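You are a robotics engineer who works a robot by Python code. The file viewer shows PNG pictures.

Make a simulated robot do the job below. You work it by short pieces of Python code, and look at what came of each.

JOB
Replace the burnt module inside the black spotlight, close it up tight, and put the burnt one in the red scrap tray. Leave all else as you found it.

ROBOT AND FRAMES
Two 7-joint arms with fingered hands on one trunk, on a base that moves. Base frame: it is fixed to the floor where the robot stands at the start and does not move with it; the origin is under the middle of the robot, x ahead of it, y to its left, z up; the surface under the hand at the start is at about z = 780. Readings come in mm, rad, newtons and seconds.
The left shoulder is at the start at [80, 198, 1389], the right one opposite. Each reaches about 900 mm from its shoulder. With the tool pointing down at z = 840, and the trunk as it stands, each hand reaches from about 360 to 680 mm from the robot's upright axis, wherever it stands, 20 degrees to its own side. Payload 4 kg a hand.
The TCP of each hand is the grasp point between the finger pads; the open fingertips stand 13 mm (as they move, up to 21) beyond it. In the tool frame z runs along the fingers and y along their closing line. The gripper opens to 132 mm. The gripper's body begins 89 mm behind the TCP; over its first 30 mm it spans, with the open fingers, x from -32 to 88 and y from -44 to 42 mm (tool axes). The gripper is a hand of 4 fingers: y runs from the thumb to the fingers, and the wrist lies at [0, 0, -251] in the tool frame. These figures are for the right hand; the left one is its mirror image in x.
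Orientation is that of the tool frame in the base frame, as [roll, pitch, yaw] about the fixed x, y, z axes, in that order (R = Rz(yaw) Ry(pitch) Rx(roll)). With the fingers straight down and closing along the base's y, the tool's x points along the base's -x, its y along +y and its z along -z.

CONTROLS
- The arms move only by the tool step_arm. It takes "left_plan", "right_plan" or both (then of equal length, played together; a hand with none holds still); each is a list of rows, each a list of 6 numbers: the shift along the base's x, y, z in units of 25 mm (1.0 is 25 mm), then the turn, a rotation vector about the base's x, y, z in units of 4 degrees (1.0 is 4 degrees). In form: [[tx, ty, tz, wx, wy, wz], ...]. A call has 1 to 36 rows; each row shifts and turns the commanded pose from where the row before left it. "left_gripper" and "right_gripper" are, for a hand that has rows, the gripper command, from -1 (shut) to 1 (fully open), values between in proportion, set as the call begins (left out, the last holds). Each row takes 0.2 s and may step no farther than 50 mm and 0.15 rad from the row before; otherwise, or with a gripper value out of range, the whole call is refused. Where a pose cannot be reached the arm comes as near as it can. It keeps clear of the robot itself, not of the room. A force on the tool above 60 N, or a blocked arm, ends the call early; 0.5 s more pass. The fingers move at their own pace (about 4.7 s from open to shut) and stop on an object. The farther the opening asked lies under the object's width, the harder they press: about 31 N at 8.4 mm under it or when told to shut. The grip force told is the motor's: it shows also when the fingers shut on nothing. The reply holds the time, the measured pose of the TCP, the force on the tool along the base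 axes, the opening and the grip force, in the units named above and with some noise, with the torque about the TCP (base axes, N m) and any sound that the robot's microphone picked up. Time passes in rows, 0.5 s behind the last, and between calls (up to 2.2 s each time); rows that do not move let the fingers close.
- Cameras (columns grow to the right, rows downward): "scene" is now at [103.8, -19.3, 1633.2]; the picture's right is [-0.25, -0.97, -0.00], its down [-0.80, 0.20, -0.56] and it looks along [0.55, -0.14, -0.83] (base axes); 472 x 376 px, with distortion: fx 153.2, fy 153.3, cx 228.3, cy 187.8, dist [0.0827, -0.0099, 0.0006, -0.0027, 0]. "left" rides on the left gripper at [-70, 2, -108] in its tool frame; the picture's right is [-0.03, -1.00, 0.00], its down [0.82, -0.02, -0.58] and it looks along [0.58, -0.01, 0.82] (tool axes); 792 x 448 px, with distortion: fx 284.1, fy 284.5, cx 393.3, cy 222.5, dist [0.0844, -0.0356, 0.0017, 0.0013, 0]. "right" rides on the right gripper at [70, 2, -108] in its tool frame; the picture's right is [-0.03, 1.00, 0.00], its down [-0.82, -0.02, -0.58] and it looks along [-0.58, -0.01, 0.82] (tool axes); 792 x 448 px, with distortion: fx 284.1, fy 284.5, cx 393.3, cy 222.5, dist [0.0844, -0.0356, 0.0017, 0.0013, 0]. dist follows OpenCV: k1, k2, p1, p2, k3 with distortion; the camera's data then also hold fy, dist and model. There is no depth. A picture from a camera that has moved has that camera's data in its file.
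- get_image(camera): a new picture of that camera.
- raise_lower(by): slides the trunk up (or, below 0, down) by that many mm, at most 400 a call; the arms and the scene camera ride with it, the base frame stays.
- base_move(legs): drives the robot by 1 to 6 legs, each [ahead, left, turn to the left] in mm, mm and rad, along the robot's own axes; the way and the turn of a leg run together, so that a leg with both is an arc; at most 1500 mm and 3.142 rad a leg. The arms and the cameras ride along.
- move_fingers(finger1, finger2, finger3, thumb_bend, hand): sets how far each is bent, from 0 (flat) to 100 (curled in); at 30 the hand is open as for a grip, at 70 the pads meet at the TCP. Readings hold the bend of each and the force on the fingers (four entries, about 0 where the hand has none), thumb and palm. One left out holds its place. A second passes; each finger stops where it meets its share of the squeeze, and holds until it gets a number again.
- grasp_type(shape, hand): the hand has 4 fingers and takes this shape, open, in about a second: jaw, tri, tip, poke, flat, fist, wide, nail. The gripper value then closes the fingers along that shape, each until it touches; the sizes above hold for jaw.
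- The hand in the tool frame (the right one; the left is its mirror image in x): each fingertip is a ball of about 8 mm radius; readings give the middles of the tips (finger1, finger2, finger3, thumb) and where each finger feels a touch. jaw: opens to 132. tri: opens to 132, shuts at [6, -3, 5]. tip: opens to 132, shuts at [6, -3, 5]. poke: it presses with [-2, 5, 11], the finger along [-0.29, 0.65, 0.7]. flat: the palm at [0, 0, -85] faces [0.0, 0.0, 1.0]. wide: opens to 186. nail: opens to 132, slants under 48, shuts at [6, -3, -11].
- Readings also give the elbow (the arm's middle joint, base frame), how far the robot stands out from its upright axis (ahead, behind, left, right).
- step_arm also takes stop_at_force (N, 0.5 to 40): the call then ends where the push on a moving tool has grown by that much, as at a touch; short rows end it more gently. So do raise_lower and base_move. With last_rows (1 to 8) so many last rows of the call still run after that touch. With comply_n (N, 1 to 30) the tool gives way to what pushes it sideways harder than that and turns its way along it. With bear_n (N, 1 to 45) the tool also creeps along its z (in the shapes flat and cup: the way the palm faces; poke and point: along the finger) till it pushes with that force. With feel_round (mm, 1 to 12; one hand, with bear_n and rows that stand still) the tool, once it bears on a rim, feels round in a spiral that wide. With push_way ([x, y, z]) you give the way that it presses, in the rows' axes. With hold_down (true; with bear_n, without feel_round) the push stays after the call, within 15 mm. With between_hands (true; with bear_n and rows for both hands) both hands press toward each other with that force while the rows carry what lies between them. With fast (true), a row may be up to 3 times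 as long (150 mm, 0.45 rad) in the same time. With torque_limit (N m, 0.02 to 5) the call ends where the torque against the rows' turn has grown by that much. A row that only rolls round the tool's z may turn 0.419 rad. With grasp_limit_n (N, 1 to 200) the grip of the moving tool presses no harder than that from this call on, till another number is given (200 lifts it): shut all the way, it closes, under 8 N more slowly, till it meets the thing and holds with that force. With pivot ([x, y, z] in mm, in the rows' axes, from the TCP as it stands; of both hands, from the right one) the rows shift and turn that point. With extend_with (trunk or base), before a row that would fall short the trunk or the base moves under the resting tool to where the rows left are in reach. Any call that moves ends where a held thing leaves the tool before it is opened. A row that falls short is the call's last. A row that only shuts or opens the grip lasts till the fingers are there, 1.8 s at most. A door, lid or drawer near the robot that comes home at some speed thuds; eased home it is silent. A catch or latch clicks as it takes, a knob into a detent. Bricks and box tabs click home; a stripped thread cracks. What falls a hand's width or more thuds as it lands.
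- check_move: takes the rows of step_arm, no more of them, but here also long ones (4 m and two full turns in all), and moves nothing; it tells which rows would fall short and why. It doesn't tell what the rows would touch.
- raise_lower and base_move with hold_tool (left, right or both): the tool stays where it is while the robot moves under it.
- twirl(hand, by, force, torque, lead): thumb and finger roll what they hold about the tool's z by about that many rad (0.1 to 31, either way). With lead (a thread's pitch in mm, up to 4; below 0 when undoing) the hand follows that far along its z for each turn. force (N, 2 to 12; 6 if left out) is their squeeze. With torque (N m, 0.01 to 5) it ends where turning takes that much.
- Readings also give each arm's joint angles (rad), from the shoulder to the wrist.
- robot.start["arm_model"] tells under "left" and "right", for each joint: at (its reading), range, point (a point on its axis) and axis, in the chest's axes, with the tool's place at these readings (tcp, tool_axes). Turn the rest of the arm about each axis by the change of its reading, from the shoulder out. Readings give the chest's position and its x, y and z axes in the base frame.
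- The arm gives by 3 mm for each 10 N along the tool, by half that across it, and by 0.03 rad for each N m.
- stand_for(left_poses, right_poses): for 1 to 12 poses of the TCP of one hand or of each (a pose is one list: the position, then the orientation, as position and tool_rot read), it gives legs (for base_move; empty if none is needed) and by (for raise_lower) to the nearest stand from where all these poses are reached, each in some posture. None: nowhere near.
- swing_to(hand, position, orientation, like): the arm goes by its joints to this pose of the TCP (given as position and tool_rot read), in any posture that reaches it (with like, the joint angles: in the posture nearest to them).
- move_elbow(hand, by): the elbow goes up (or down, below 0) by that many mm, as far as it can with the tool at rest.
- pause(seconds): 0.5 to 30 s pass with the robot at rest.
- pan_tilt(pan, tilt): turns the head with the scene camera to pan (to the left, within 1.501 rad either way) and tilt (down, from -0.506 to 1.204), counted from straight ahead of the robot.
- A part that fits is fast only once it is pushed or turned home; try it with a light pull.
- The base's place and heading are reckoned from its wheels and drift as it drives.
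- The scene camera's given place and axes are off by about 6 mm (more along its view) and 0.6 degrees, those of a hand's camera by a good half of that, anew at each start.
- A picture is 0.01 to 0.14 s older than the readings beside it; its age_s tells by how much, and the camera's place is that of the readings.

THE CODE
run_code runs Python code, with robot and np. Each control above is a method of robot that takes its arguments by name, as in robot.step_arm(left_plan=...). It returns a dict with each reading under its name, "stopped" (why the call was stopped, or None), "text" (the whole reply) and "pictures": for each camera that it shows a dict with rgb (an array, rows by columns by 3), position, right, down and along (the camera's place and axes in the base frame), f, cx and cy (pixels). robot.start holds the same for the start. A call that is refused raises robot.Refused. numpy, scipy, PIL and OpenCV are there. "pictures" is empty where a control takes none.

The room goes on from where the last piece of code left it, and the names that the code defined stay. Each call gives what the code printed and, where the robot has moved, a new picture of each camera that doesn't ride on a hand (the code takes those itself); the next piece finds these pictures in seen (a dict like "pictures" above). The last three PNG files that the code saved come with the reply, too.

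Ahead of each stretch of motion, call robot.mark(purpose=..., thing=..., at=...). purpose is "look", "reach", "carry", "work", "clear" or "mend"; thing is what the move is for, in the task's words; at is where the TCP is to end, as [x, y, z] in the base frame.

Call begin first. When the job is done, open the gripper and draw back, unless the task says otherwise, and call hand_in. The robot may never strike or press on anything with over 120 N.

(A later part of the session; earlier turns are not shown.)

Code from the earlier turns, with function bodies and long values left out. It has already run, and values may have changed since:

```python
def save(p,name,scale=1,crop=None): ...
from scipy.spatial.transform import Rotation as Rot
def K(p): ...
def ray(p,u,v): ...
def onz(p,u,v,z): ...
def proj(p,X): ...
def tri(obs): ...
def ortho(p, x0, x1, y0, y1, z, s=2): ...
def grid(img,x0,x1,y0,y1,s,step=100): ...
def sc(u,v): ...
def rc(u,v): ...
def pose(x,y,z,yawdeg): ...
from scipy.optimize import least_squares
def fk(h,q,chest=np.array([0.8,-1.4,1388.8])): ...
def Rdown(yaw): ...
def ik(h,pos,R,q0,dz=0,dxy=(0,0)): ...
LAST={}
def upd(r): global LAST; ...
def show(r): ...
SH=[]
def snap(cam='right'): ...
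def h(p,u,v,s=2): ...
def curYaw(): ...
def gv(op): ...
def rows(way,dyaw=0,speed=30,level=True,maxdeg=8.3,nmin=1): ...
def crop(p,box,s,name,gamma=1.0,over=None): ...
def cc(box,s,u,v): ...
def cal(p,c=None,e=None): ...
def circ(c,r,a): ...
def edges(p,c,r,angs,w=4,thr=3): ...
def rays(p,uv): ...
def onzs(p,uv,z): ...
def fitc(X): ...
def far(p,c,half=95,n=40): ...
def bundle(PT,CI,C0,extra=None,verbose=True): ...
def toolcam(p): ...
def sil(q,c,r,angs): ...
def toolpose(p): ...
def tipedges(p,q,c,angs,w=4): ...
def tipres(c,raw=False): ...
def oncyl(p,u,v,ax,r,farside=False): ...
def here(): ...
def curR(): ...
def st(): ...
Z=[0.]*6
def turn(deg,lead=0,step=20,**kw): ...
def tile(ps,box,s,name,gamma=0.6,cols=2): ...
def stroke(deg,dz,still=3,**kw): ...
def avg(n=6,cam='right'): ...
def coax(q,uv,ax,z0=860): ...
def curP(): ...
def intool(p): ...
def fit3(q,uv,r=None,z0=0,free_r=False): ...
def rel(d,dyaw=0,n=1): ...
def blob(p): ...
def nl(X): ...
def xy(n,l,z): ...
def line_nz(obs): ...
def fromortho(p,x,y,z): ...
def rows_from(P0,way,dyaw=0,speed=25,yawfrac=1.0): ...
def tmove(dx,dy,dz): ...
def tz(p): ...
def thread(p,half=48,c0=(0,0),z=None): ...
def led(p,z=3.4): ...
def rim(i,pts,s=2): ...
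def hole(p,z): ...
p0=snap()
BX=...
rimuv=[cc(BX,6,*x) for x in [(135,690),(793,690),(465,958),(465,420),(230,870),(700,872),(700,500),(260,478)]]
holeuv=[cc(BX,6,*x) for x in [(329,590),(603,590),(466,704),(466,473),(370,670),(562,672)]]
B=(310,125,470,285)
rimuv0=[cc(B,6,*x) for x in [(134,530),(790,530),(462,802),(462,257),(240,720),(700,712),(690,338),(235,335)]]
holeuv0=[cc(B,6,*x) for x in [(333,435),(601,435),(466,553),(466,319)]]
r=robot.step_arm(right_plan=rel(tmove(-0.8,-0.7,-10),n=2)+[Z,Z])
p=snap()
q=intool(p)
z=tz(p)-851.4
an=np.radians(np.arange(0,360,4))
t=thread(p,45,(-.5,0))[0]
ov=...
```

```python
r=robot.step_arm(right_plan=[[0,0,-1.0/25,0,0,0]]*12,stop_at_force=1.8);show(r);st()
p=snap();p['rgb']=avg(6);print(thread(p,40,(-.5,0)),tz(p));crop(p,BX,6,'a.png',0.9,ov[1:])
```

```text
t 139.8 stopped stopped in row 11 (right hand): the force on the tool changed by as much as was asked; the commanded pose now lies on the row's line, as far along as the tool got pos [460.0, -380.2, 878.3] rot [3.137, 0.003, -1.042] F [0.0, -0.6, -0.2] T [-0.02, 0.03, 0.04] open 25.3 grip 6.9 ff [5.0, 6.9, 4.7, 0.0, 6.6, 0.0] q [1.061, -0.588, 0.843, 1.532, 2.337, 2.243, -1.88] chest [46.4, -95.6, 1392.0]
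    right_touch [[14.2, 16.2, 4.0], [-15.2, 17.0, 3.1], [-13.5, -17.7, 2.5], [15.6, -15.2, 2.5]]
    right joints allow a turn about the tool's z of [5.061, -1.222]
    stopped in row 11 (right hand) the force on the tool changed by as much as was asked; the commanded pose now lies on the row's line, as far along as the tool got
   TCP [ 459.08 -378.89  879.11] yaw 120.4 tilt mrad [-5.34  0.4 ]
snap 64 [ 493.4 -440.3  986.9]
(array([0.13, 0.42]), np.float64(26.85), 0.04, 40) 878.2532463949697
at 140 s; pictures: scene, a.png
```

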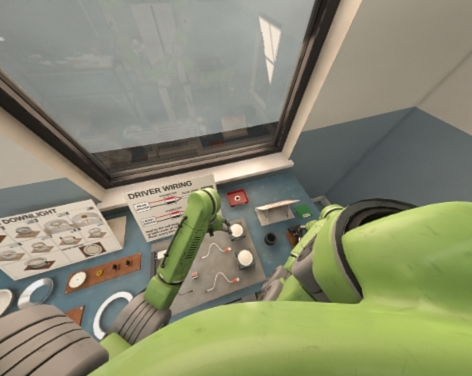

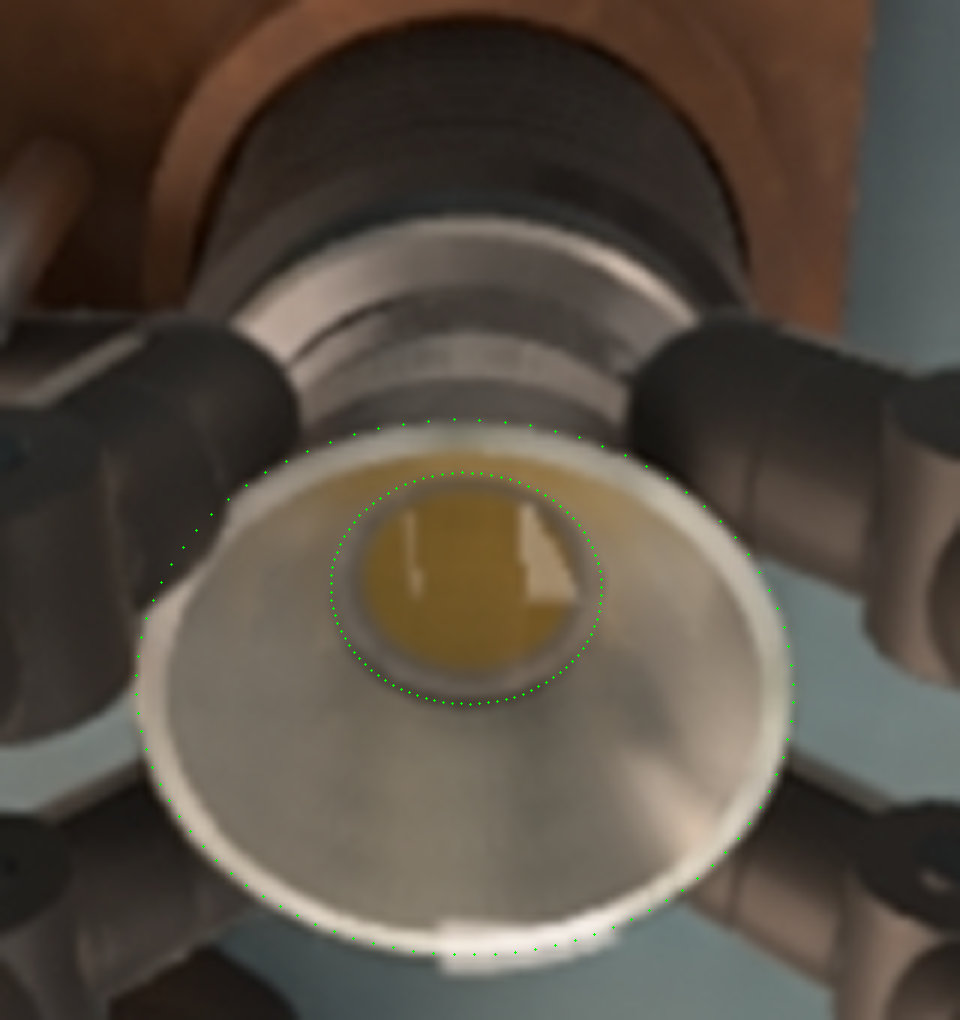

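```python
robot.mark(purpose='clear',thing='reflector on the module',at=[460,-380,904])
r=robot.step_arm(right_plan=[Z,Z,Z,Z,[0,0,.2,0,0,0],[0,0,.35,0,0,0],[0,0,.45,0,0,0],Z],right_gripper=gv(68));show(r);st()
p=snap();p['rgb']=avg(5);print(thread(p));tile([SH[28],p],(325,110,455,250),6,'a.png',0.9,2);save(p,'b.png',2)
```

```text
t 142.8 stopped None pos [460.0, -381.4, 902.5] rot [3.139, 0.001, -1.042] F [0.1, -0.2, -0.2] T [-0.01, 0.04, -0.06] open 67.2 grip 0.0 ff [0.1, 0.1, 0.0, 0.0, 0.0, 0.1] q [1.063, -0.621, 0.925, 1.543, 2.271, 2.34, -1.948] chest [46.2, -95.3, 1392.0]
    right joints allow a turn about the tool's z of [5.236, -1.222]
   TCP [ 459.83 -379.4   904.08] yaw 120.3 tilt mrad [-3.92  0.73]
snap 65 [ 493.9 -440.9 1011.9]
(array([-0.6 ,  0.41]), np.float64(51.44), 0.06, 40)
at 143 s; pictures: scene, a.png, b.png
```

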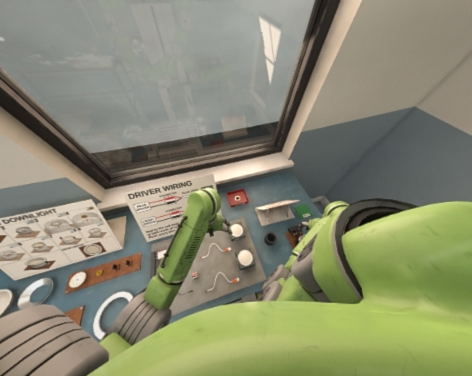

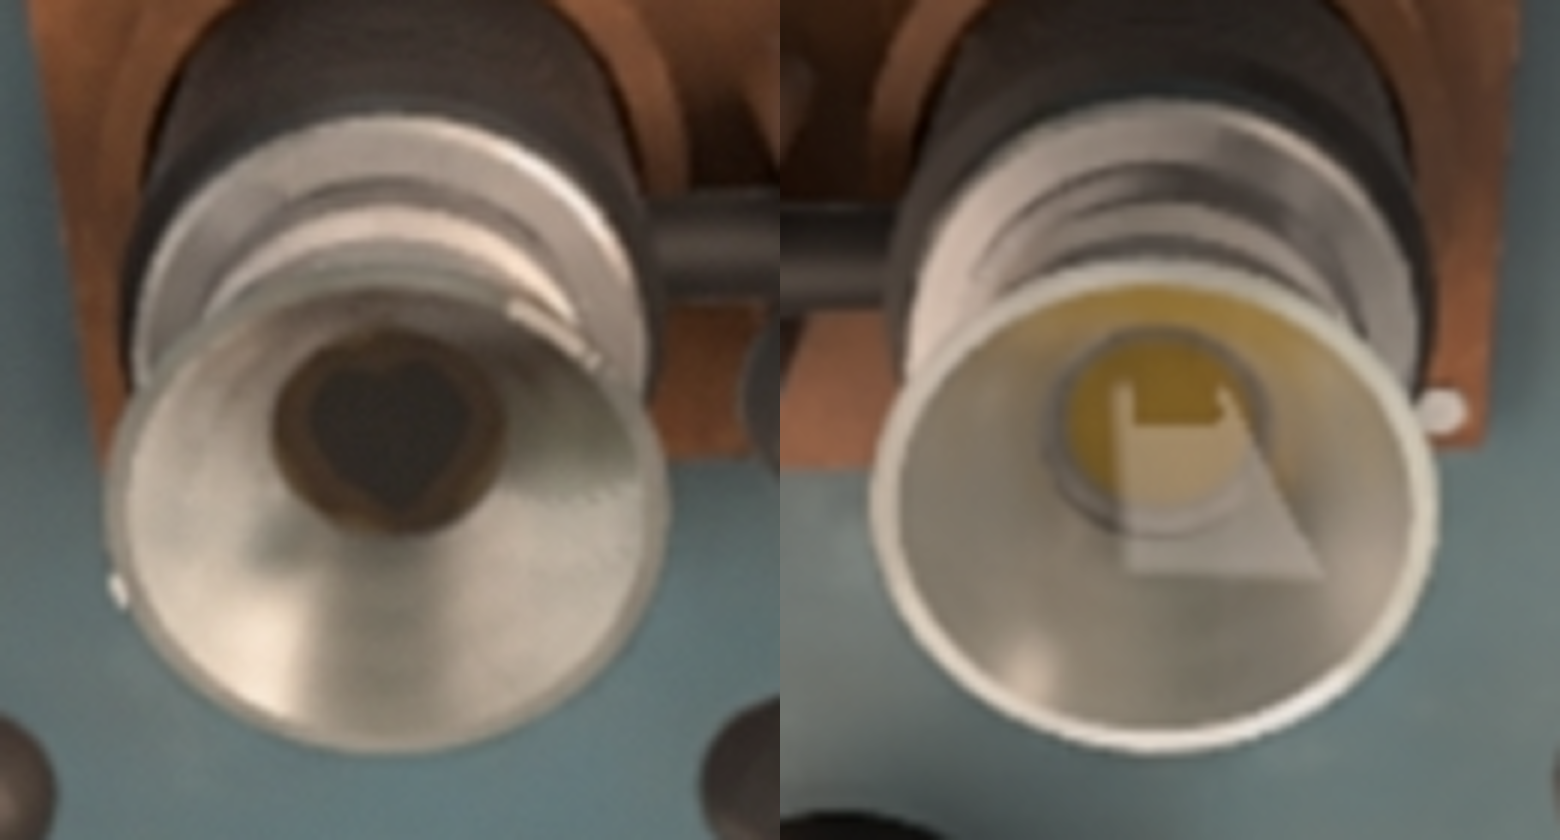

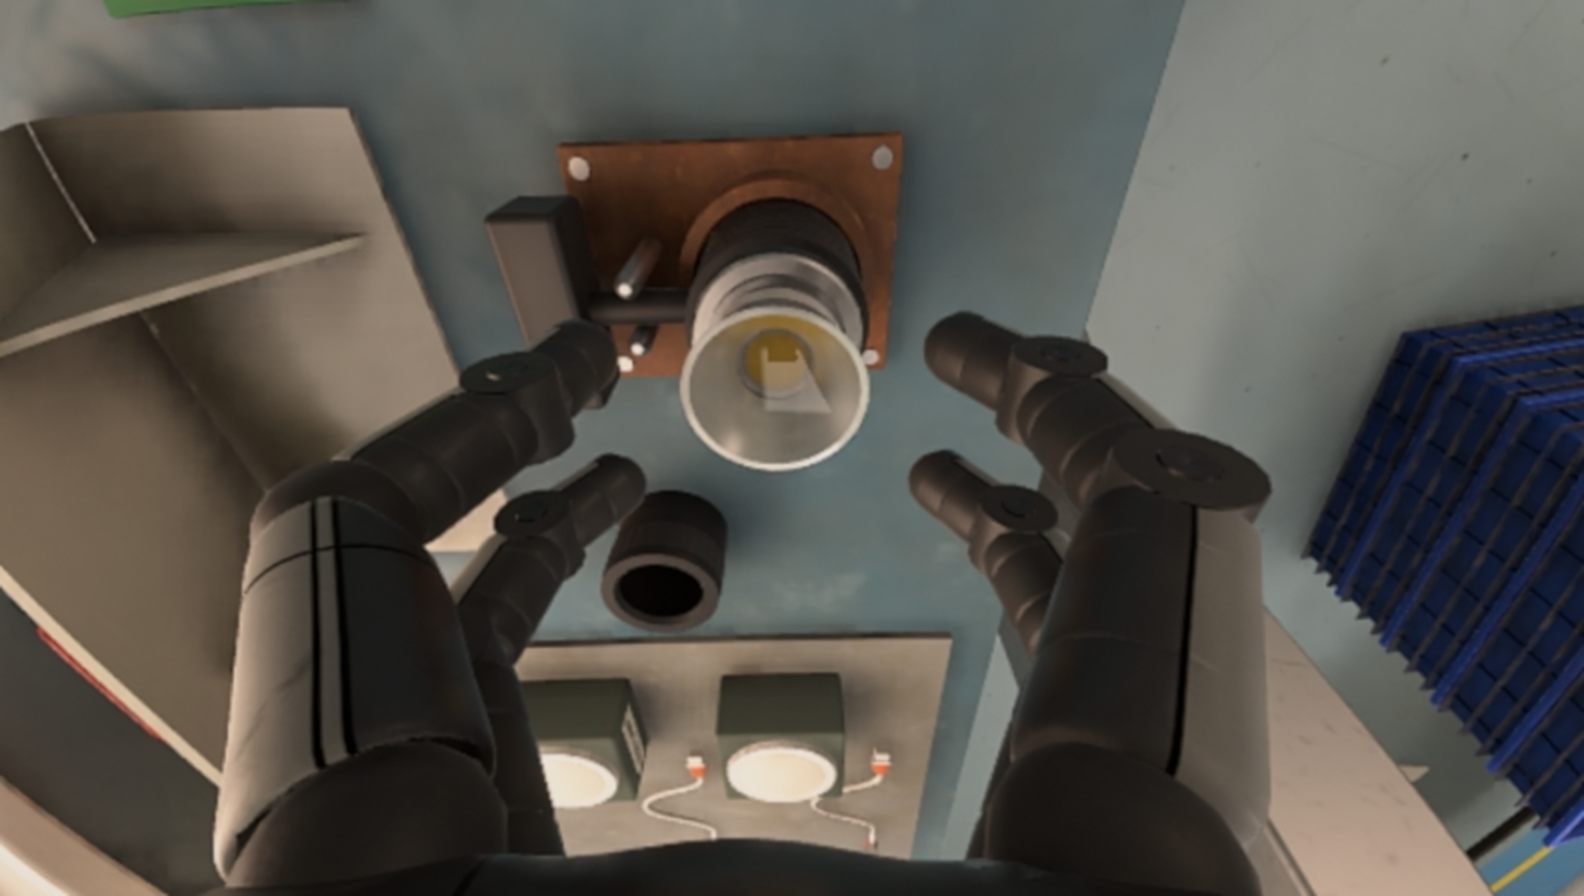

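```python
print('barrel',onz(*h(cal(p),661,592),825.5))
robot.mark(purpose='reach',thing='front barrel on the bench',at=[439.1,-223.3,815.5])
plan=rows_from(curP(),[(455,-345,908),(446,-275,900),(440,-230,872),(439.1,-223.3,846)],0,speed=26)+[Z]
c_=robot.check_move(right_plan=plan);print(c_['text'])
if c_['text'].startswith('every row'):
    r=robot.step_arm(right_plan=plan);show(r);st()
    p=snap();p['rgb']=avg(5);save(p,'a.png',2)
    def ringc(p,z):
        q=intool(p);c0=[0,0]
        for w in (8,3):
            e=edges(q,[c0[0],c0[1],z],28.5,np.radians(np.linspace(80,280,50)),w=w);v=fitc(onzs(q,e,z));c0=v[:2]
        return v
    print(ringc(p,tz(p)-825.5),tz(p))
```

```text
barrel [ 438.34 -221.56  825.5 ]
every row is in reach
right fingertips at the last pose, as now bent (base frame): [[413.0, -260.0, 841.0], [394.0, -229.0, 841.0], [465.0, -187.0, 841.0], [484.0, -218.0, 841.0]]
t 144.4 stopped stopped in row 4 (right hand): the arm was blocked (arm near the robot's body); the commanded pose is now the measured one pos [453.9, -324.3, 906.2] rot [3.133, -0.004, -1.04] F [0.0, 0.8, 0.0] T [0.01, 0.0, 0.0] open 67.2 grip 0.1 ff [0.0, 0.1, 0.0, 0.0, 0.0, 0.0] q [0.885, -0.716, 0.894, 1.689, 2.239, 2.377, -1.798] chest [46.1, -96.0, 1389.0]
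    right joints allow a turn about the tool's z of [5.061, -0.873]
    stops so far 1
    stopped in row 4 (right hand) the arm was blocked (arm near the robot's body); the commanded pose is now the measured one
   TCP [ 451.17 -323.46  907.17] yaw 120.5 tilt mrad [-3.1  -5.45]
snap 66 [ 485.3 -384.2 1015.4]
[ 0.94  1.97 28.61] 906.2361968192517
at 144 s; pictures: scene, a.png
```

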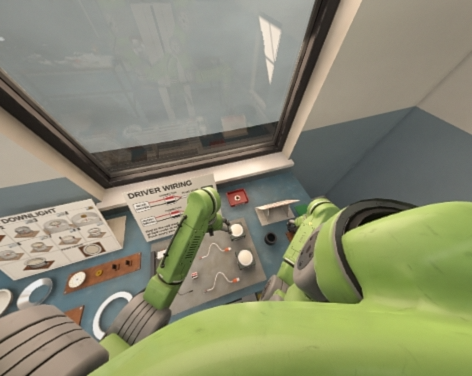

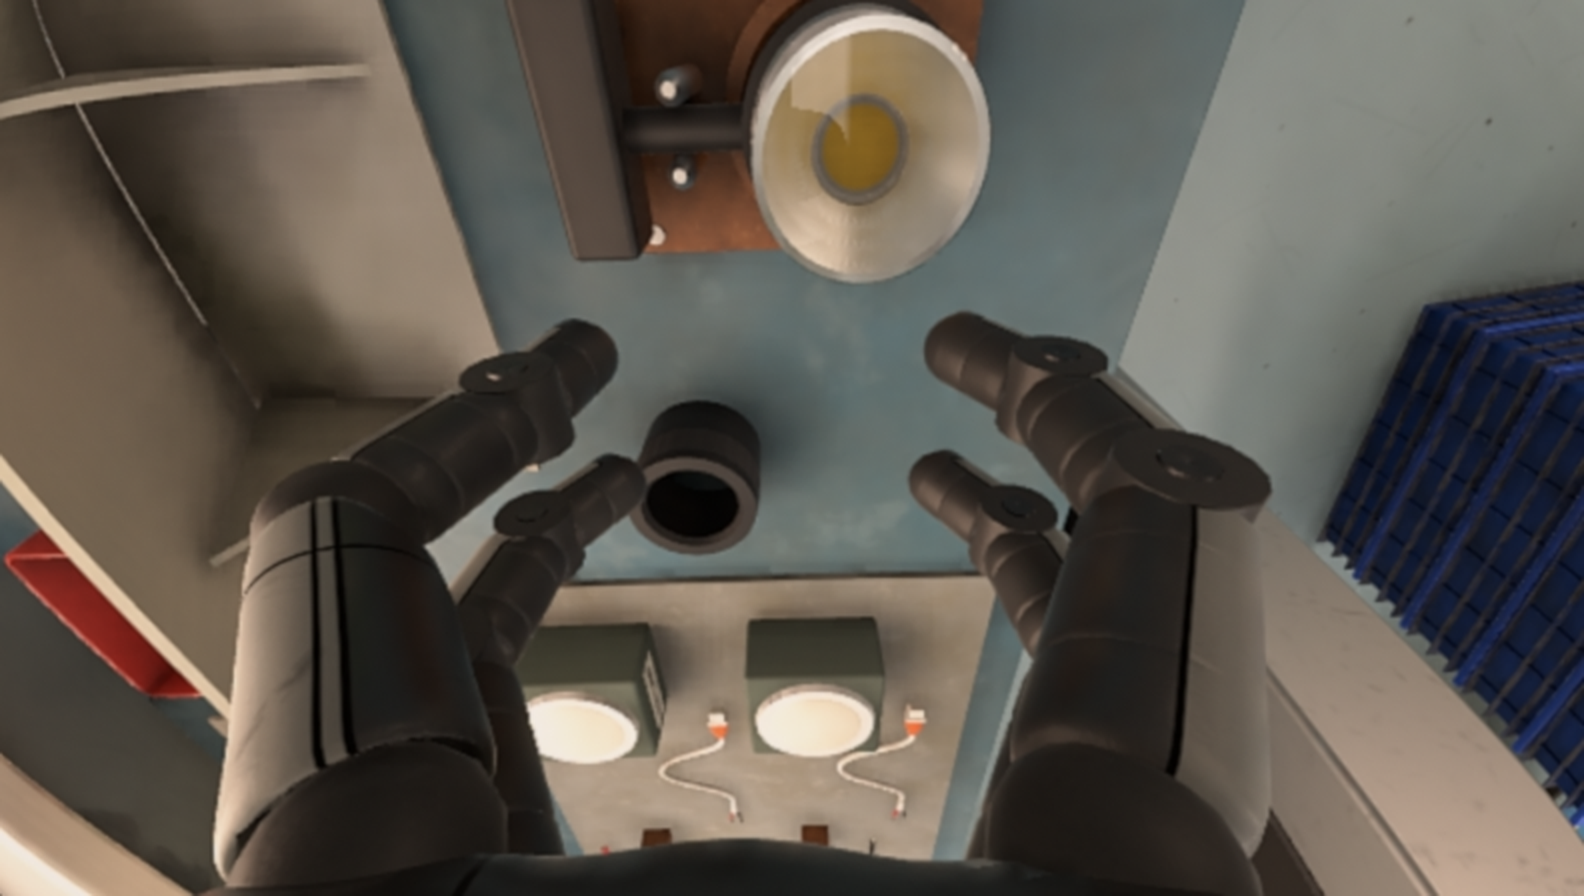

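```python
print(r['text'])
hd=0.512;org=np.array([46,-95,0.]);Rb=Rot.from_euler('z',-hd).as_matrix()
def ikq3(pos,yaw,q3):
    pp=Rb@(np.array(pos,float)-org);R=Rdown(yaw-np.degrees(hd));q0=np.array(LAST['right_joint angles'])
    def f(q):
        p_,Rq,_=fk('right',q);return np.r_[p_-pp,300*Rot.from_matrix(Rq@R.T).as_rotvec(),100*(q[2]-q3)]
    s=least_squares(f,q0);return s.x,fk('right',s.x)[2]
for pos in [(453,-324,906),(446,-275,900),(439,-223,846),(439,-223,815)]:
    for q3 in (0.1,0.3,0.5,0.7,0.9):
        qq,pts=ikq3(pos,120.5,q3);print(pos,qq,pts[2].round(),pts[3].round())
```

```text
t: 144.4
left_position: [326.8, 50.6, 1014.6]
left_tool_rot: [3.14, -0.002, -2.627]
left_ft_force: [0.7, 0.4, 0.2]
left_torque: [-0.01, -0.03, 0.0]
left_opening: 131.8
left_finger_force: 0.1
left_shape: jaw
left_bend: [30.0, 30.0, 30.0, 30.0]
left_finger forces: [0.0, 0.1, 0.0, 0.0, 0.0, 0.0]
left_fingertips: [[-18.5, 73.8, 5.9], [18.3, 74.5, 4.5], [17.3, -72.9, 5.3], [-17.9, -73.9, 4.8]]
left_joint angles: [-0.721, -0.707, 1.419, 1.337, 1.881, 2.822, -2.11]
left_elbow: [47.1, 110.5, 1157.0]
right_position: [453.9, -324.3, 906.2]
right_tool_rot: [3.133, -0.004, -1.04]
right_ft_force: [0.0, 0.8, 0.0]
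right_torque: [0.01, 0.0, 0.0]
right_opening: 67.2
right_finger_force: 0.1
right_shape: jaw
right_bend: [50.0, 49.0, 50.0, 50.0]
right_finger forces: [0.0, 0.1, 0.0, 0.0, 0.0, 0.0]
right_fingertips: [[17.8, 41.2, 5.1], [-17.9, 42.1, 5.5], [-17.8, -41.0, 5.0], [18.3, -42.3, 4.5]]
right_joint angles: [0.885, -0.716, 0.894, 1.689, 2.239, 2.377, -1.798]
right_elbow: [171.5, -213.9, 1103.6]
right joints allow a turn about the tool's z of: [5.061, -0.873]
trunk travel left (down, up): [-799.0, 41.0]
robot x, y, heading: [45.9, -94.8, 0.51]
stands out: [412.0, 275.0, 352.0, 493.0]
chest position: [46.1, -96.0, 1389.0]
chest axes: [[0.8709, 0.4915, -0.0008], [-0.4915, 0.8709, 0.001], [0.0012, -0.0005, 1.0]]
head pan, tilt: [-0.248, 0.972]
stops so far: 1
stopped in row 4 (right hand): the arm was blocked (arm near the robot's body); the commanded pose is now the measured one
(453, -324, 906) [ 0.89 -0.25  0.1   2.18  1.95  2.75 -2.1 ] [  54. -166. 1226.] [  60. -174. 1055.]
(453, -324, 906) [ 0.89 -0.36  0.3   2.06  2.01  2.67 -2.04] [  42. -152. 1232.] [  59. -172. 1062.]
(453, -324, 906) [ 0.89 -0.48  0.5   1.94  2.09  2.58 -1.96] [  31. -138. 1240.] [  57. -170. 1073.]
(453, -324, 906) [ 0.89 -0.6   0.7   1.81  2.17  2.48 -1.88] [  21. -125. 1250.] [  54. -167. 1087.]
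(453, -324, 906) [ 0.89 -0.72  0.9   1.68  2.25  2.37 -1.8 ] [  10. -113. 1262.] [  52. -164. 1104.]
(446, -275, 900) [ 0.71 -0.32  0.1   2.22  2.03  2.66 -1.84] [  39. -164. 1230.] [  38. -163. 1058.]
(446, -275, 900) [ 0.71 -0.43  0.3   2.1   2.08  2.59 -1.79] [  26. -152. 1237.] [  36. -161. 1065.]
(446, -275, 900) [ 0.71 -0.55  0.5   1.98  2.15  2.51 -1.72] [  13. -141. 1246.] [  34. -159. 1076.]
(446, -275, 900) [ 0.71 -0.67  0.7   1.86  2.22  2.42 -1.65] [   0. -130. 1257.] [  32. -157. 1091.]
(446, -275, 900) [ 0.71 -0.8   0.9   1.72  2.29  2.31 -1.58] [ -11. -120. 1271.] [  29. -155. 1108.]
(439, -223, 846) [ 0.49 -0.4   0.1   2.1   2.33  2.26 -1.32] [  23. -168. 1234.] [  10. -161. 1063.]
(439, -223, 846) [ 0.49 -0.5   0.3   1.98  2.35  2.22 -1.3 ] [   8. -160. 1242.] [   9. -161. 1070.]
(439, -223, 846) [ 0.49 -0.62  0.5   1.86  2.39  2.17 -1.26] [  -6. -153. 1252.] [   9. -161. 1081.]
(439, -223, 846) [ 0.49 -0.73  0.7   1.73  2.43  2.09 -1.22] [ -19. -146. 1264.] [   8. -160. 1095.]
(439, -223, 846) [ 0.49 -0.85  0.9   1.59  2.47  2.01 -1.17] [ -31. -139. 1278.] [   9. -161. 1112.]
(439, -223, 815) [ 0.49 -0.4   0.1   2.    2.43  2.1  -1.22] [  22. -168. 1234.] [   8. -160. 1063.]
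(439, -223, 815) [ 0.49 -0.51  0.3   1.88  2.45  2.06 -1.2 ] [   8. -160. 1242.] [   8. -160. 1071.]
(439, -223, 815) [ 0.49 -0.62  0.5   1.76  2.47  2.01 -1.17] [  -6. -153. 1252.] [   9. -161. 1081.]
(439, -223, 815) [ 0.49 -0.73  0.7   1.62  2.51  1.95 -1.14] [ -19. -146. 1263.] [   9. -161. 1095.]
(439, -223, 815) [ 0.49 -0.84  0.9   1.48  2.55  1.87 -1.1 ] [ -30. -140. 1276.] [  11. -162. 1111.]
at 144 s; pictures: none, as the robot has not moved
```

```python
robot.mark(purpose='mend',thing='arm posture on the way to the front barrel',at=[453,-324,906])
r=robot.move_elbow(hand='right',by=-45);show(r);print(r['right_elbow']);st()
if r['right_joint angles'][1]>-0.5:
    robot.mark(purpose='reach',thing='front barrel on the bench',at=[439.1,-223.3,815.5])
    plan=rows_from(curP(),[(446,-275,897),(440,-230,870),(439.1,-223.3,846)],0,speed=24)+[Z]
    r=robot.step_arm(right_plan=plan);show(r);st()
    p=snap();p['rgb']=avg(5);save(p,'a.png',2)
    print(ringc(p,tz(p)-825.5),tz(p))
```

```text
t 145.4 stopped None pos [453.8, -323.9, 906.7] rot [3.133, -0.006, -1.04] F [0.0, 0.8, -0.2] T [0.0, -0.04, 0.0] open 67.2 grip 0.0 ff [0.1, 0.1, 0.0, 0.0, 0.0, 0.0] q [0.885, -0.71, 0.888, 1.698, 2.227, 2.396, -1.812] chest [46.5, -96.5, 1386.3]
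    stops so far 1
[170.3, -213.8, 1100.5]
   TCP [ 451.11 -323.11  907.53] yaw 120.5 tilt mrad [-2.74 -5.91]
at 145 s; pictures: scene
```

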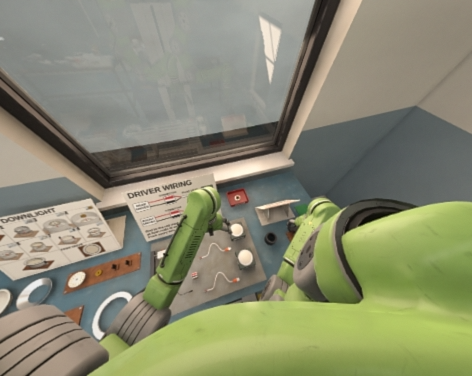

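```python
robot.mark(purpose='reach',thing='front barrel on the bench',at=[439.1,-223.3,815.5])
def level(plan,k=None):
    z=(curR()[:,2]+Rot.from_euler('xyz',LAST['right_tool_rot']).as_matrix()[:,2])/2
    w=np.degrees(np.cross(z,[0,0,-1.]))/4
    plan=[list(x) for x in plan];plan[0][3]+=float(w[0]);plan[0][4]+=float(w[1]);return plan
plan=level(rows_from(curP(),[(467,-300,905),(466,-260,895),(450,-230,872),(439.1,-223.3,846)],-100,speed=24))+[Z]
r=robot.step_arm(right_plan=plan);show(r);st()
p=snap();p['rgb']=avg(5);save(p,'a.png',2)
if not r['stopped']: print(ringc(p,tz(p)-825.5),tz(p))
```

```text
t 148.4 stopped None pos [439.8, -223.0, 845.9] rot [-3.136, 0.001, -2.791] F [0.0, 0.7, 0.9] T [0.0, 0.0, -0.03] open 67.2 grip 0.1 ff [0.0, 0.1, 0.1, 0.1, 0.0, 0.1] q [0.485, -0.531, 0.342, 1.963, 2.351, 2.215, 0.463] chest [46.4, -96.4, 1386.3]
    right joints allow a turn about the tool's z of [2.618, -3.491]
    stops so far 1
   TCP [ 437.83 -222.66  846.62] yaw 20.2 tilt mrad [ 4.24 -2.69]
snap 67 [ 371.  -244.7  954.4]
[-0.5   0.41 28.36] 845.8113347799499
at 148 s; pictures: scene, a.png
```

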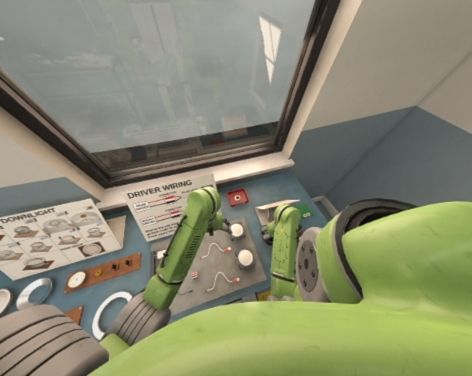

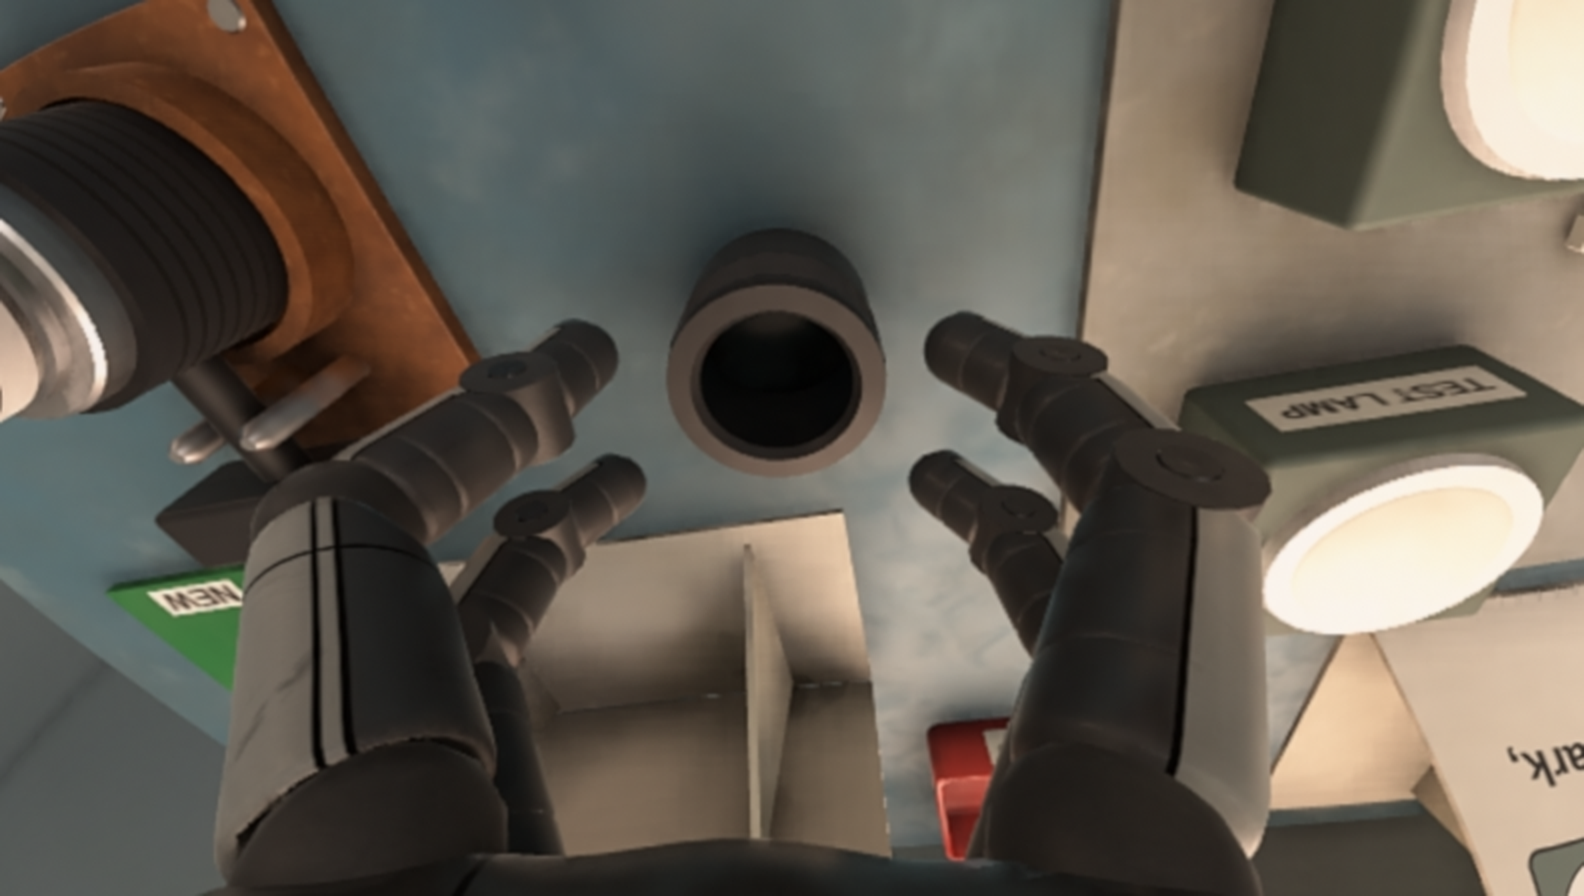

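```python
r=robot.step_arm(right_plan=level(rel(tmove(-0.6,0,-30.2),n=3))+[Z],right_gripper=gv(60));show(r);st()
p=snap();print(ringc(p,tz(p)-825.5))
r=robot.step_arm(right_plan=[Z],right_gripper=-1,grasp_limit_n=200);show(r);st()
p=snap();print(ringc(p,-10))
if len(r.get('right_touch',[]))==4:
    robot.mark(purpose='carry',thing='front barrel, onto the spotlight',at=[460,-380.3,885])
    plan=rel((0,0,8),n=1)+rows_from(curP()+[0,0,8],[(447,-229,870),(460,-262,918),(464,-320,934),(460.1,-380.3,928)],0,speed=24)+[Z,Z]
    r=robot.step_arm(right_plan=plan);show(r);st()
    p=snap();p['rgb']=avg(6);BX=(305,85,470,285);crop(p,BX,6,'a.png',0.7);print(ringc(p,-10),thread(p),tz(p))
```

```text
t 149.5 stopped None pos [438.6, -223.3, 815.4] rot [3.135, 0.002, -2.79] F [0.5, 0.6, -0.1] T [0.01, 0.01, 0.02] open 60.7 grip 0.1 ff [0.0, 0.0, 0.0, 0.0, 0.0, 0.0] q [0.497, -0.496, 0.274, 1.908, 2.442, 2.079, 0.531] chest [46.4, -96.4, 1386.3]
    right joints allow a turn about the tool's z of [2.443, -3.491]
    stops so far 1
   TCP [ 438.56 -222.84  815.75] yaw 20.2 tilt mrad [1.66 5.97]
snap 68 [ 372.  -245.8  923.5]
[-0.09  0.25 28.38]
t 151.0 stopped None pos [438.6, -223.3, 815.3] rot [3.135, 0.002, -2.79] F [0.4, -0.7, 0.9] T [-0.02, -0.01, -0.03] open 42.0 grip 31.1 ff [30.2, 30.3, 27.4, 0.0, 28.2, 0.0] q [0.497, -0.496, 0.274, 1.908, 2.443, 2.077, 0.531] chest [46.5, -96.4, 1386.3]
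    left_mean force [-0.19, -0.05, 0.19]
    right_mean force [-0.12, -0.06, 0.13]
    right_touch [[16.7, 24.2, 4.1], [-16.4, 24.3, 4.3], [-15.8, -23.4, 4.3], [16.9, -23.6, 4.4]]
    right joints allow a turn about the tool's z of [2.443, -3.491]
    stops so far 1
   TCP [ 438.6  -222.94  815.67] yaw 20.2 tilt mrad [2.04 5.93]
snap 69 [ 372.  -245.9  923.4]
[ 6.26 -0.33 28.75]
t 154.1 stopped None pos [461.1, -380.7, 928.0] rot [3.14, -0.004, -2.787] F [-0.1, -0.1, -1.3] T [-0.02, 0.02, -0.03] open 42.1 grip 30.5 ff [30.2, 31.6, 28.7, 0.0, 30.6, 0.0] q [1.063, -0.531, 0.81, 1.691, 2.073, 2.602, -0.398] chest [47.0, -96.2, 1390.2]
    left_mean force [-0.1, -0.01, 0.22]
    right_mean force [-0.06, -0.44, -0.78]
    right_touch [[15.9, 24.0, 3.4], [-16.2, 23.5, 3.5], [-15.8, -25.2, 3.8], [16.4, -22.8, 4.3]]
    right joints allow a turn about the tool's z of [3.491, -2.967]
    stops so far 1
   TCP [ 459.59 -380.52  928.61] yaw 20.3 tilt mrad [-4.17 -0.52]
snap 70 [ 393.7 -402.9 1036.9]
[ 4.54 -0.4  28.5 ] (array([-0.49, -0.15]), np.float64(76.46), 0.06, 40) 927.8563557869498
at 154 s; pictures: scene, a.png
```

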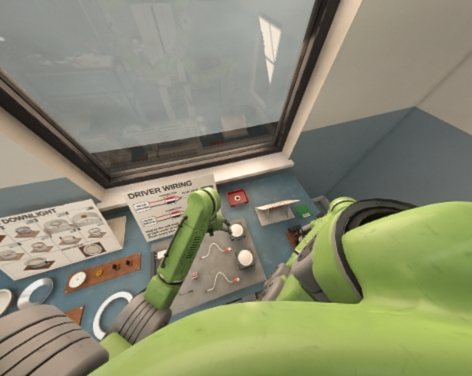

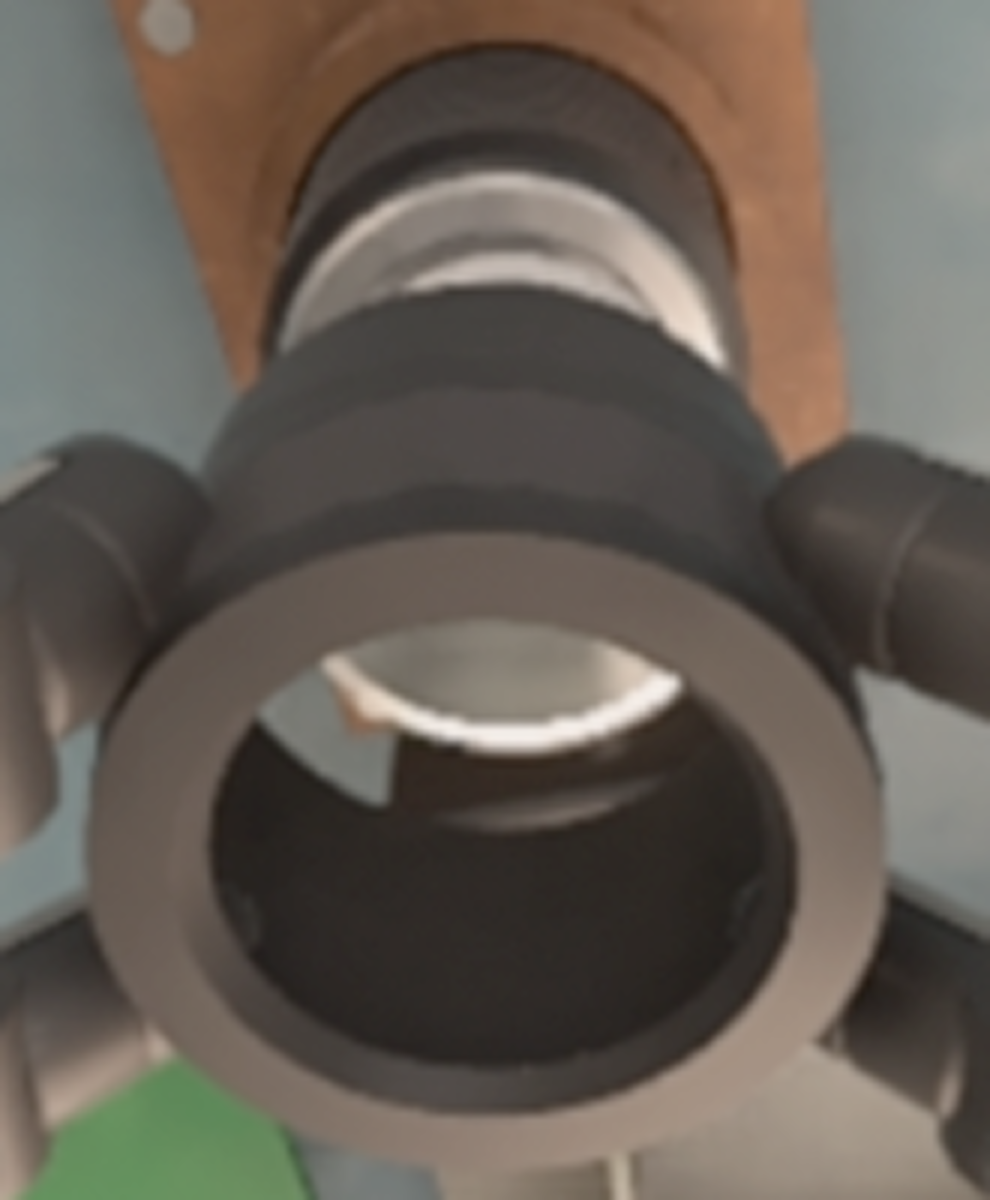

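```python
def fixr(q,e,z,r_):
    X=onzs(q,e,z);s=least_squares(lambda v:np.hypot(X[:,0]-v[0],X[:,1]-v[1])-r_,[0,0],loss='soft_l1',f_scale=.15);return s.x,round(float(np.median(np.abs(s.fun))),2)
for i in (21,23,69,70):
    q=intool(SH[i]);e=edges(q,[0,.3,-10.3],28.5,np.radians(np.linspace(80,280,50)),w=2.5)
    e2=edges(q,[0,.3,35.5],28,np.radians(np.linspace(-40,40,40)),w=3)
    print(i,'top',fitc(onzs(q,e,-10.3)),'bottom',fixr(q,e2,35.5,28))
print(thread(SH[21]))
q=intool(p);z=tz(p)-882.7;e=edges(q,[-1,0,z],24.4,np.radians(np.linspace(140,220,30)),w=2);print('reflector',fixr(q,e,z,24.4))
```

```text
21 top [-0.32  0.4  28.51] bottom (array([0.61, 0.39]), 0.08)
23 top [-0.37  0.37 28.55] bottom (array([0.62, 0.4 ]), 0.07)
69 top [-1.36 -0.06 28.83] bottom (array([ 0.03, -0.19]), 0.07)
70 top [-1.3  -0.04 28.85] bottom (array([-0.15, -0.23]), 0.1)
(array([-0.55, -1.44]), np.float64(94.76), 0.09, 40)
reflector (array([-0.82,  1.18]), 0.12)
at 154 s; pictures: none, as the robot has not moved
```

```python
r=robot.step_arm(right_plan=rel((0,0,-37),n=8)+[Z,Z],stop_at_force=2.5);show(r);st()
p=snap();crop(p,BX,5,'a.png',0.7)
if not r['stopped']:
    r=robot.step_arm(right_plan=rel((0,0,-11),n=11),stop_at_force=3);show(r);st()
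    p=snap();p['rgb']=avg(5);print(tz(p));tile([SH[16],SH[20],p],(310,90,465,285),4,'b.png',0.6,3)
```

```text
t 156.6 stopped None pos [461.1, -380.8, 891.0] rot [3.138, -0.006, -2.788] F [0.0, -0.1, -0.7] T [0.03, 0.02, -0.02] open 42.4 grip 31.1 ff [30.1, 32.4, 29.8, 0.1, 32.5, 0.1] q [1.063, -0.464, 0.646, 1.71, 2.208, 2.431, -0.265] chest [47.0, -96.3, 1390.2]
    left_mean force [0.05, 0.01, -0.13]
    right_mean force [-0.08, 0.02, -0.86]
    right_touch [[16.5, 24.0, 3.3], [-16.2, 23.9, 4.2], [-16.3, -24.6, 3.7], [15.9, -23.2, 4.3]]
    right joints allow a turn about the tool's z of [3.491, -2.967]
    stops so far 1
   TCP [ 459.14 -380.02  893.27] yaw 20.3 tilt mrad [-6.43 -0.43]
snap 71 [ 393.5 -402.4 1001.7]
t 159.3 stopped stopped in row 11 (right hand): the force on the tool changed by as much as was asked; the commanded pose now lies on the row's line, as far along as the tool got pos [460.9, -380.5, 881.5] rot [3.139, -0.006, -2.788] F [0.7, -0.2, -1.1] T [0.06, -0.02, 0.0] open 42.3 grip 31.3 ff [30.6, 32.9, 30.3, 0.0, 32.3, 0.0] q [1.061, -0.452, 0.609, 1.707, 2.241, 2.384, -0.23] chest [47.0, -96.5, 1390.2]
    right_touch [[16.1, 24.4, 3.8], [-16.2, 23.8, 4.2], [-15.8, -25.3, 3.6], [15.5, -22.5, 3.6]]
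    right joints allow a turn about the tool's z of [3.316, -2.967]
    stops so far 1
    stopped in row 11 (right hand) the force on the tool changed by as much as was asked; the commanded pose now lies on the row's line, as far along as the tool got
   TCP [ 459.35 -380.18  883.22] yaw 20.3 tilt mrad [-4.67  1.21]
snap 72 [ 393.5 -402.7  991.5]
881.9092684958853
at 159 s; pictures: scene, a.png, b.png
```

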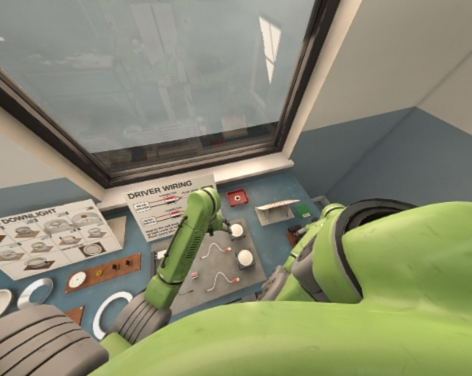

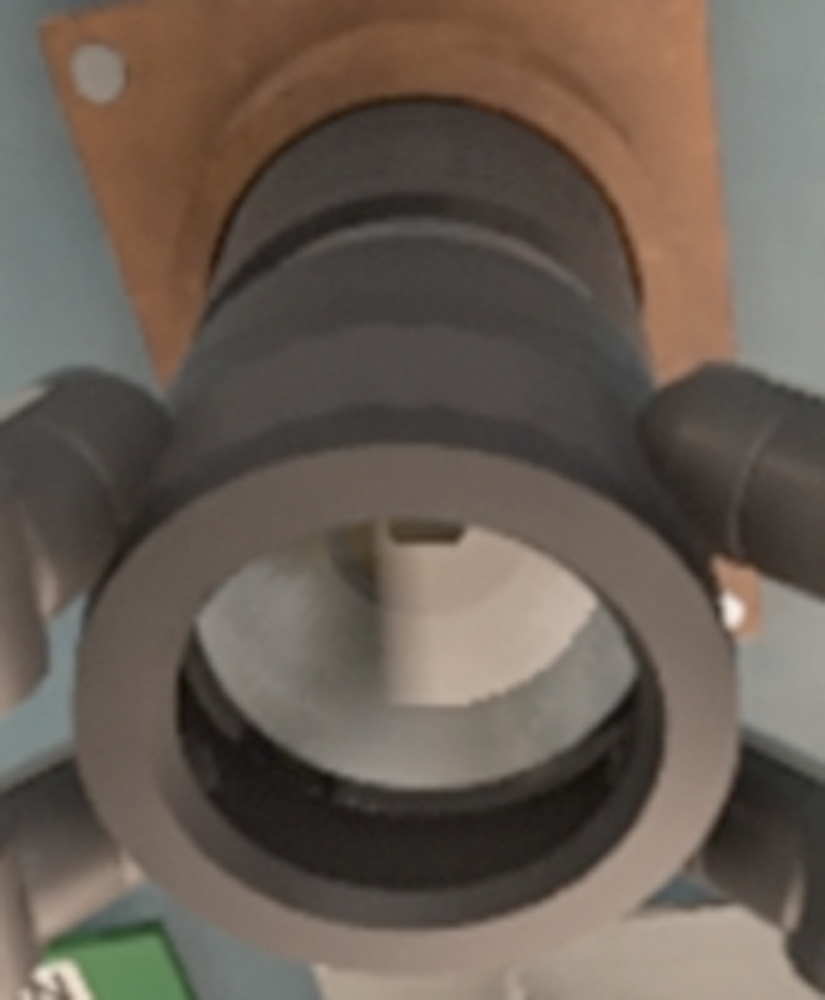

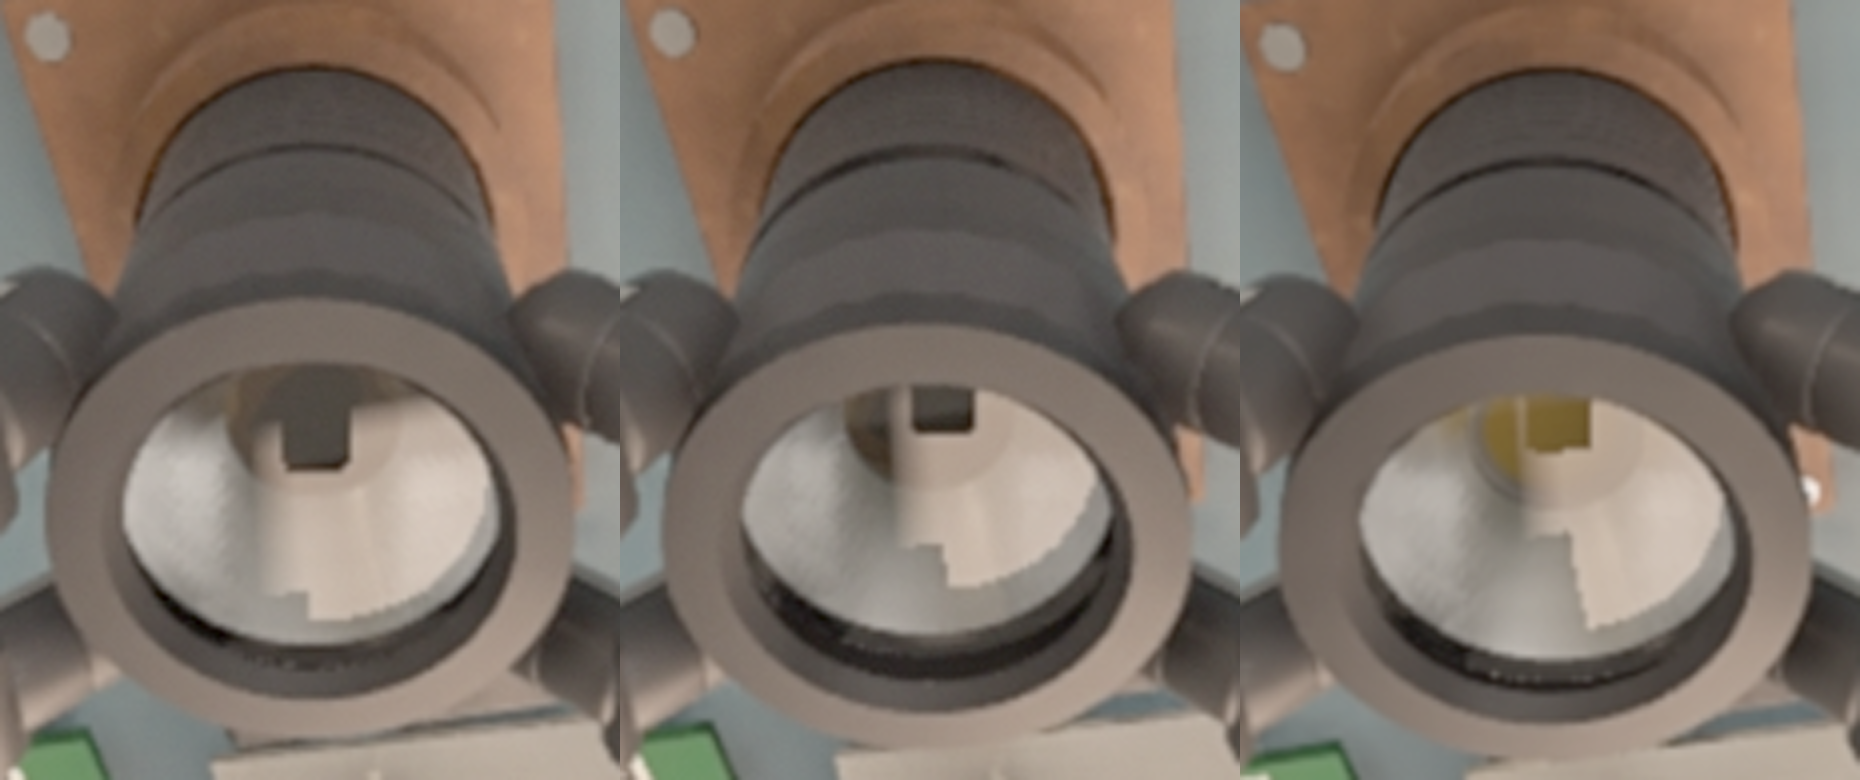

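```python
robot.mark(purpose='work',thing='screw the front barrel tight',at=[460,-380.3,878])
r=robot.step_arm(right_plan=[[0,0,-0.5/25,0,0,0]]+[[0,0,-1.5*15.5/360/25,0,0,-15.5/4]]*12+[Z,Z],bear_n=4,torque_limit=0.4);show(r);st()
p=snap();print(tz(p));tile([SH[14],SH[19],p],(310,90,465,285),4,'b.png',0.6,3)
```

```text
t 162.8 stopped None pos [460.9, -379.6, 880.5] rot [3.135, 0.002, 0.249] F [-0.9, 0.9, 3.3] T [0.02, 0.01, 0.01] open 42.4 grip 31.5 ff [30.3, 33.3, 32.5, 0.0, 34.8, 0.0] q [1.059, -0.229, 0.19, 1.97, 2.154, 2.499, 2.932] chest [47.0, -95.9, 1391.4]
    left_mean force [-0.14, -0.02, -0.03]
    right_mean force [-0.99, 1.21, 3.51]
    right_touch [[16.3, 24.0, 3.5], [-16.2, 23.7, 5.3], [-16.0, -25.6, 4.2], [16.0, -23.1, 4.6]]
    right joints allow a turn about the tool's z of [0.0, -6.109]
    stops so far 1
   TCP [ 459.72 -378.61  882.66] yaw -165.6 tilt mrad [-0.86 -6.32]
snap 73 [ 528.1 -362.4  990.5]
881.1295996874062
at 163 s; pictures: scene, b.png
```

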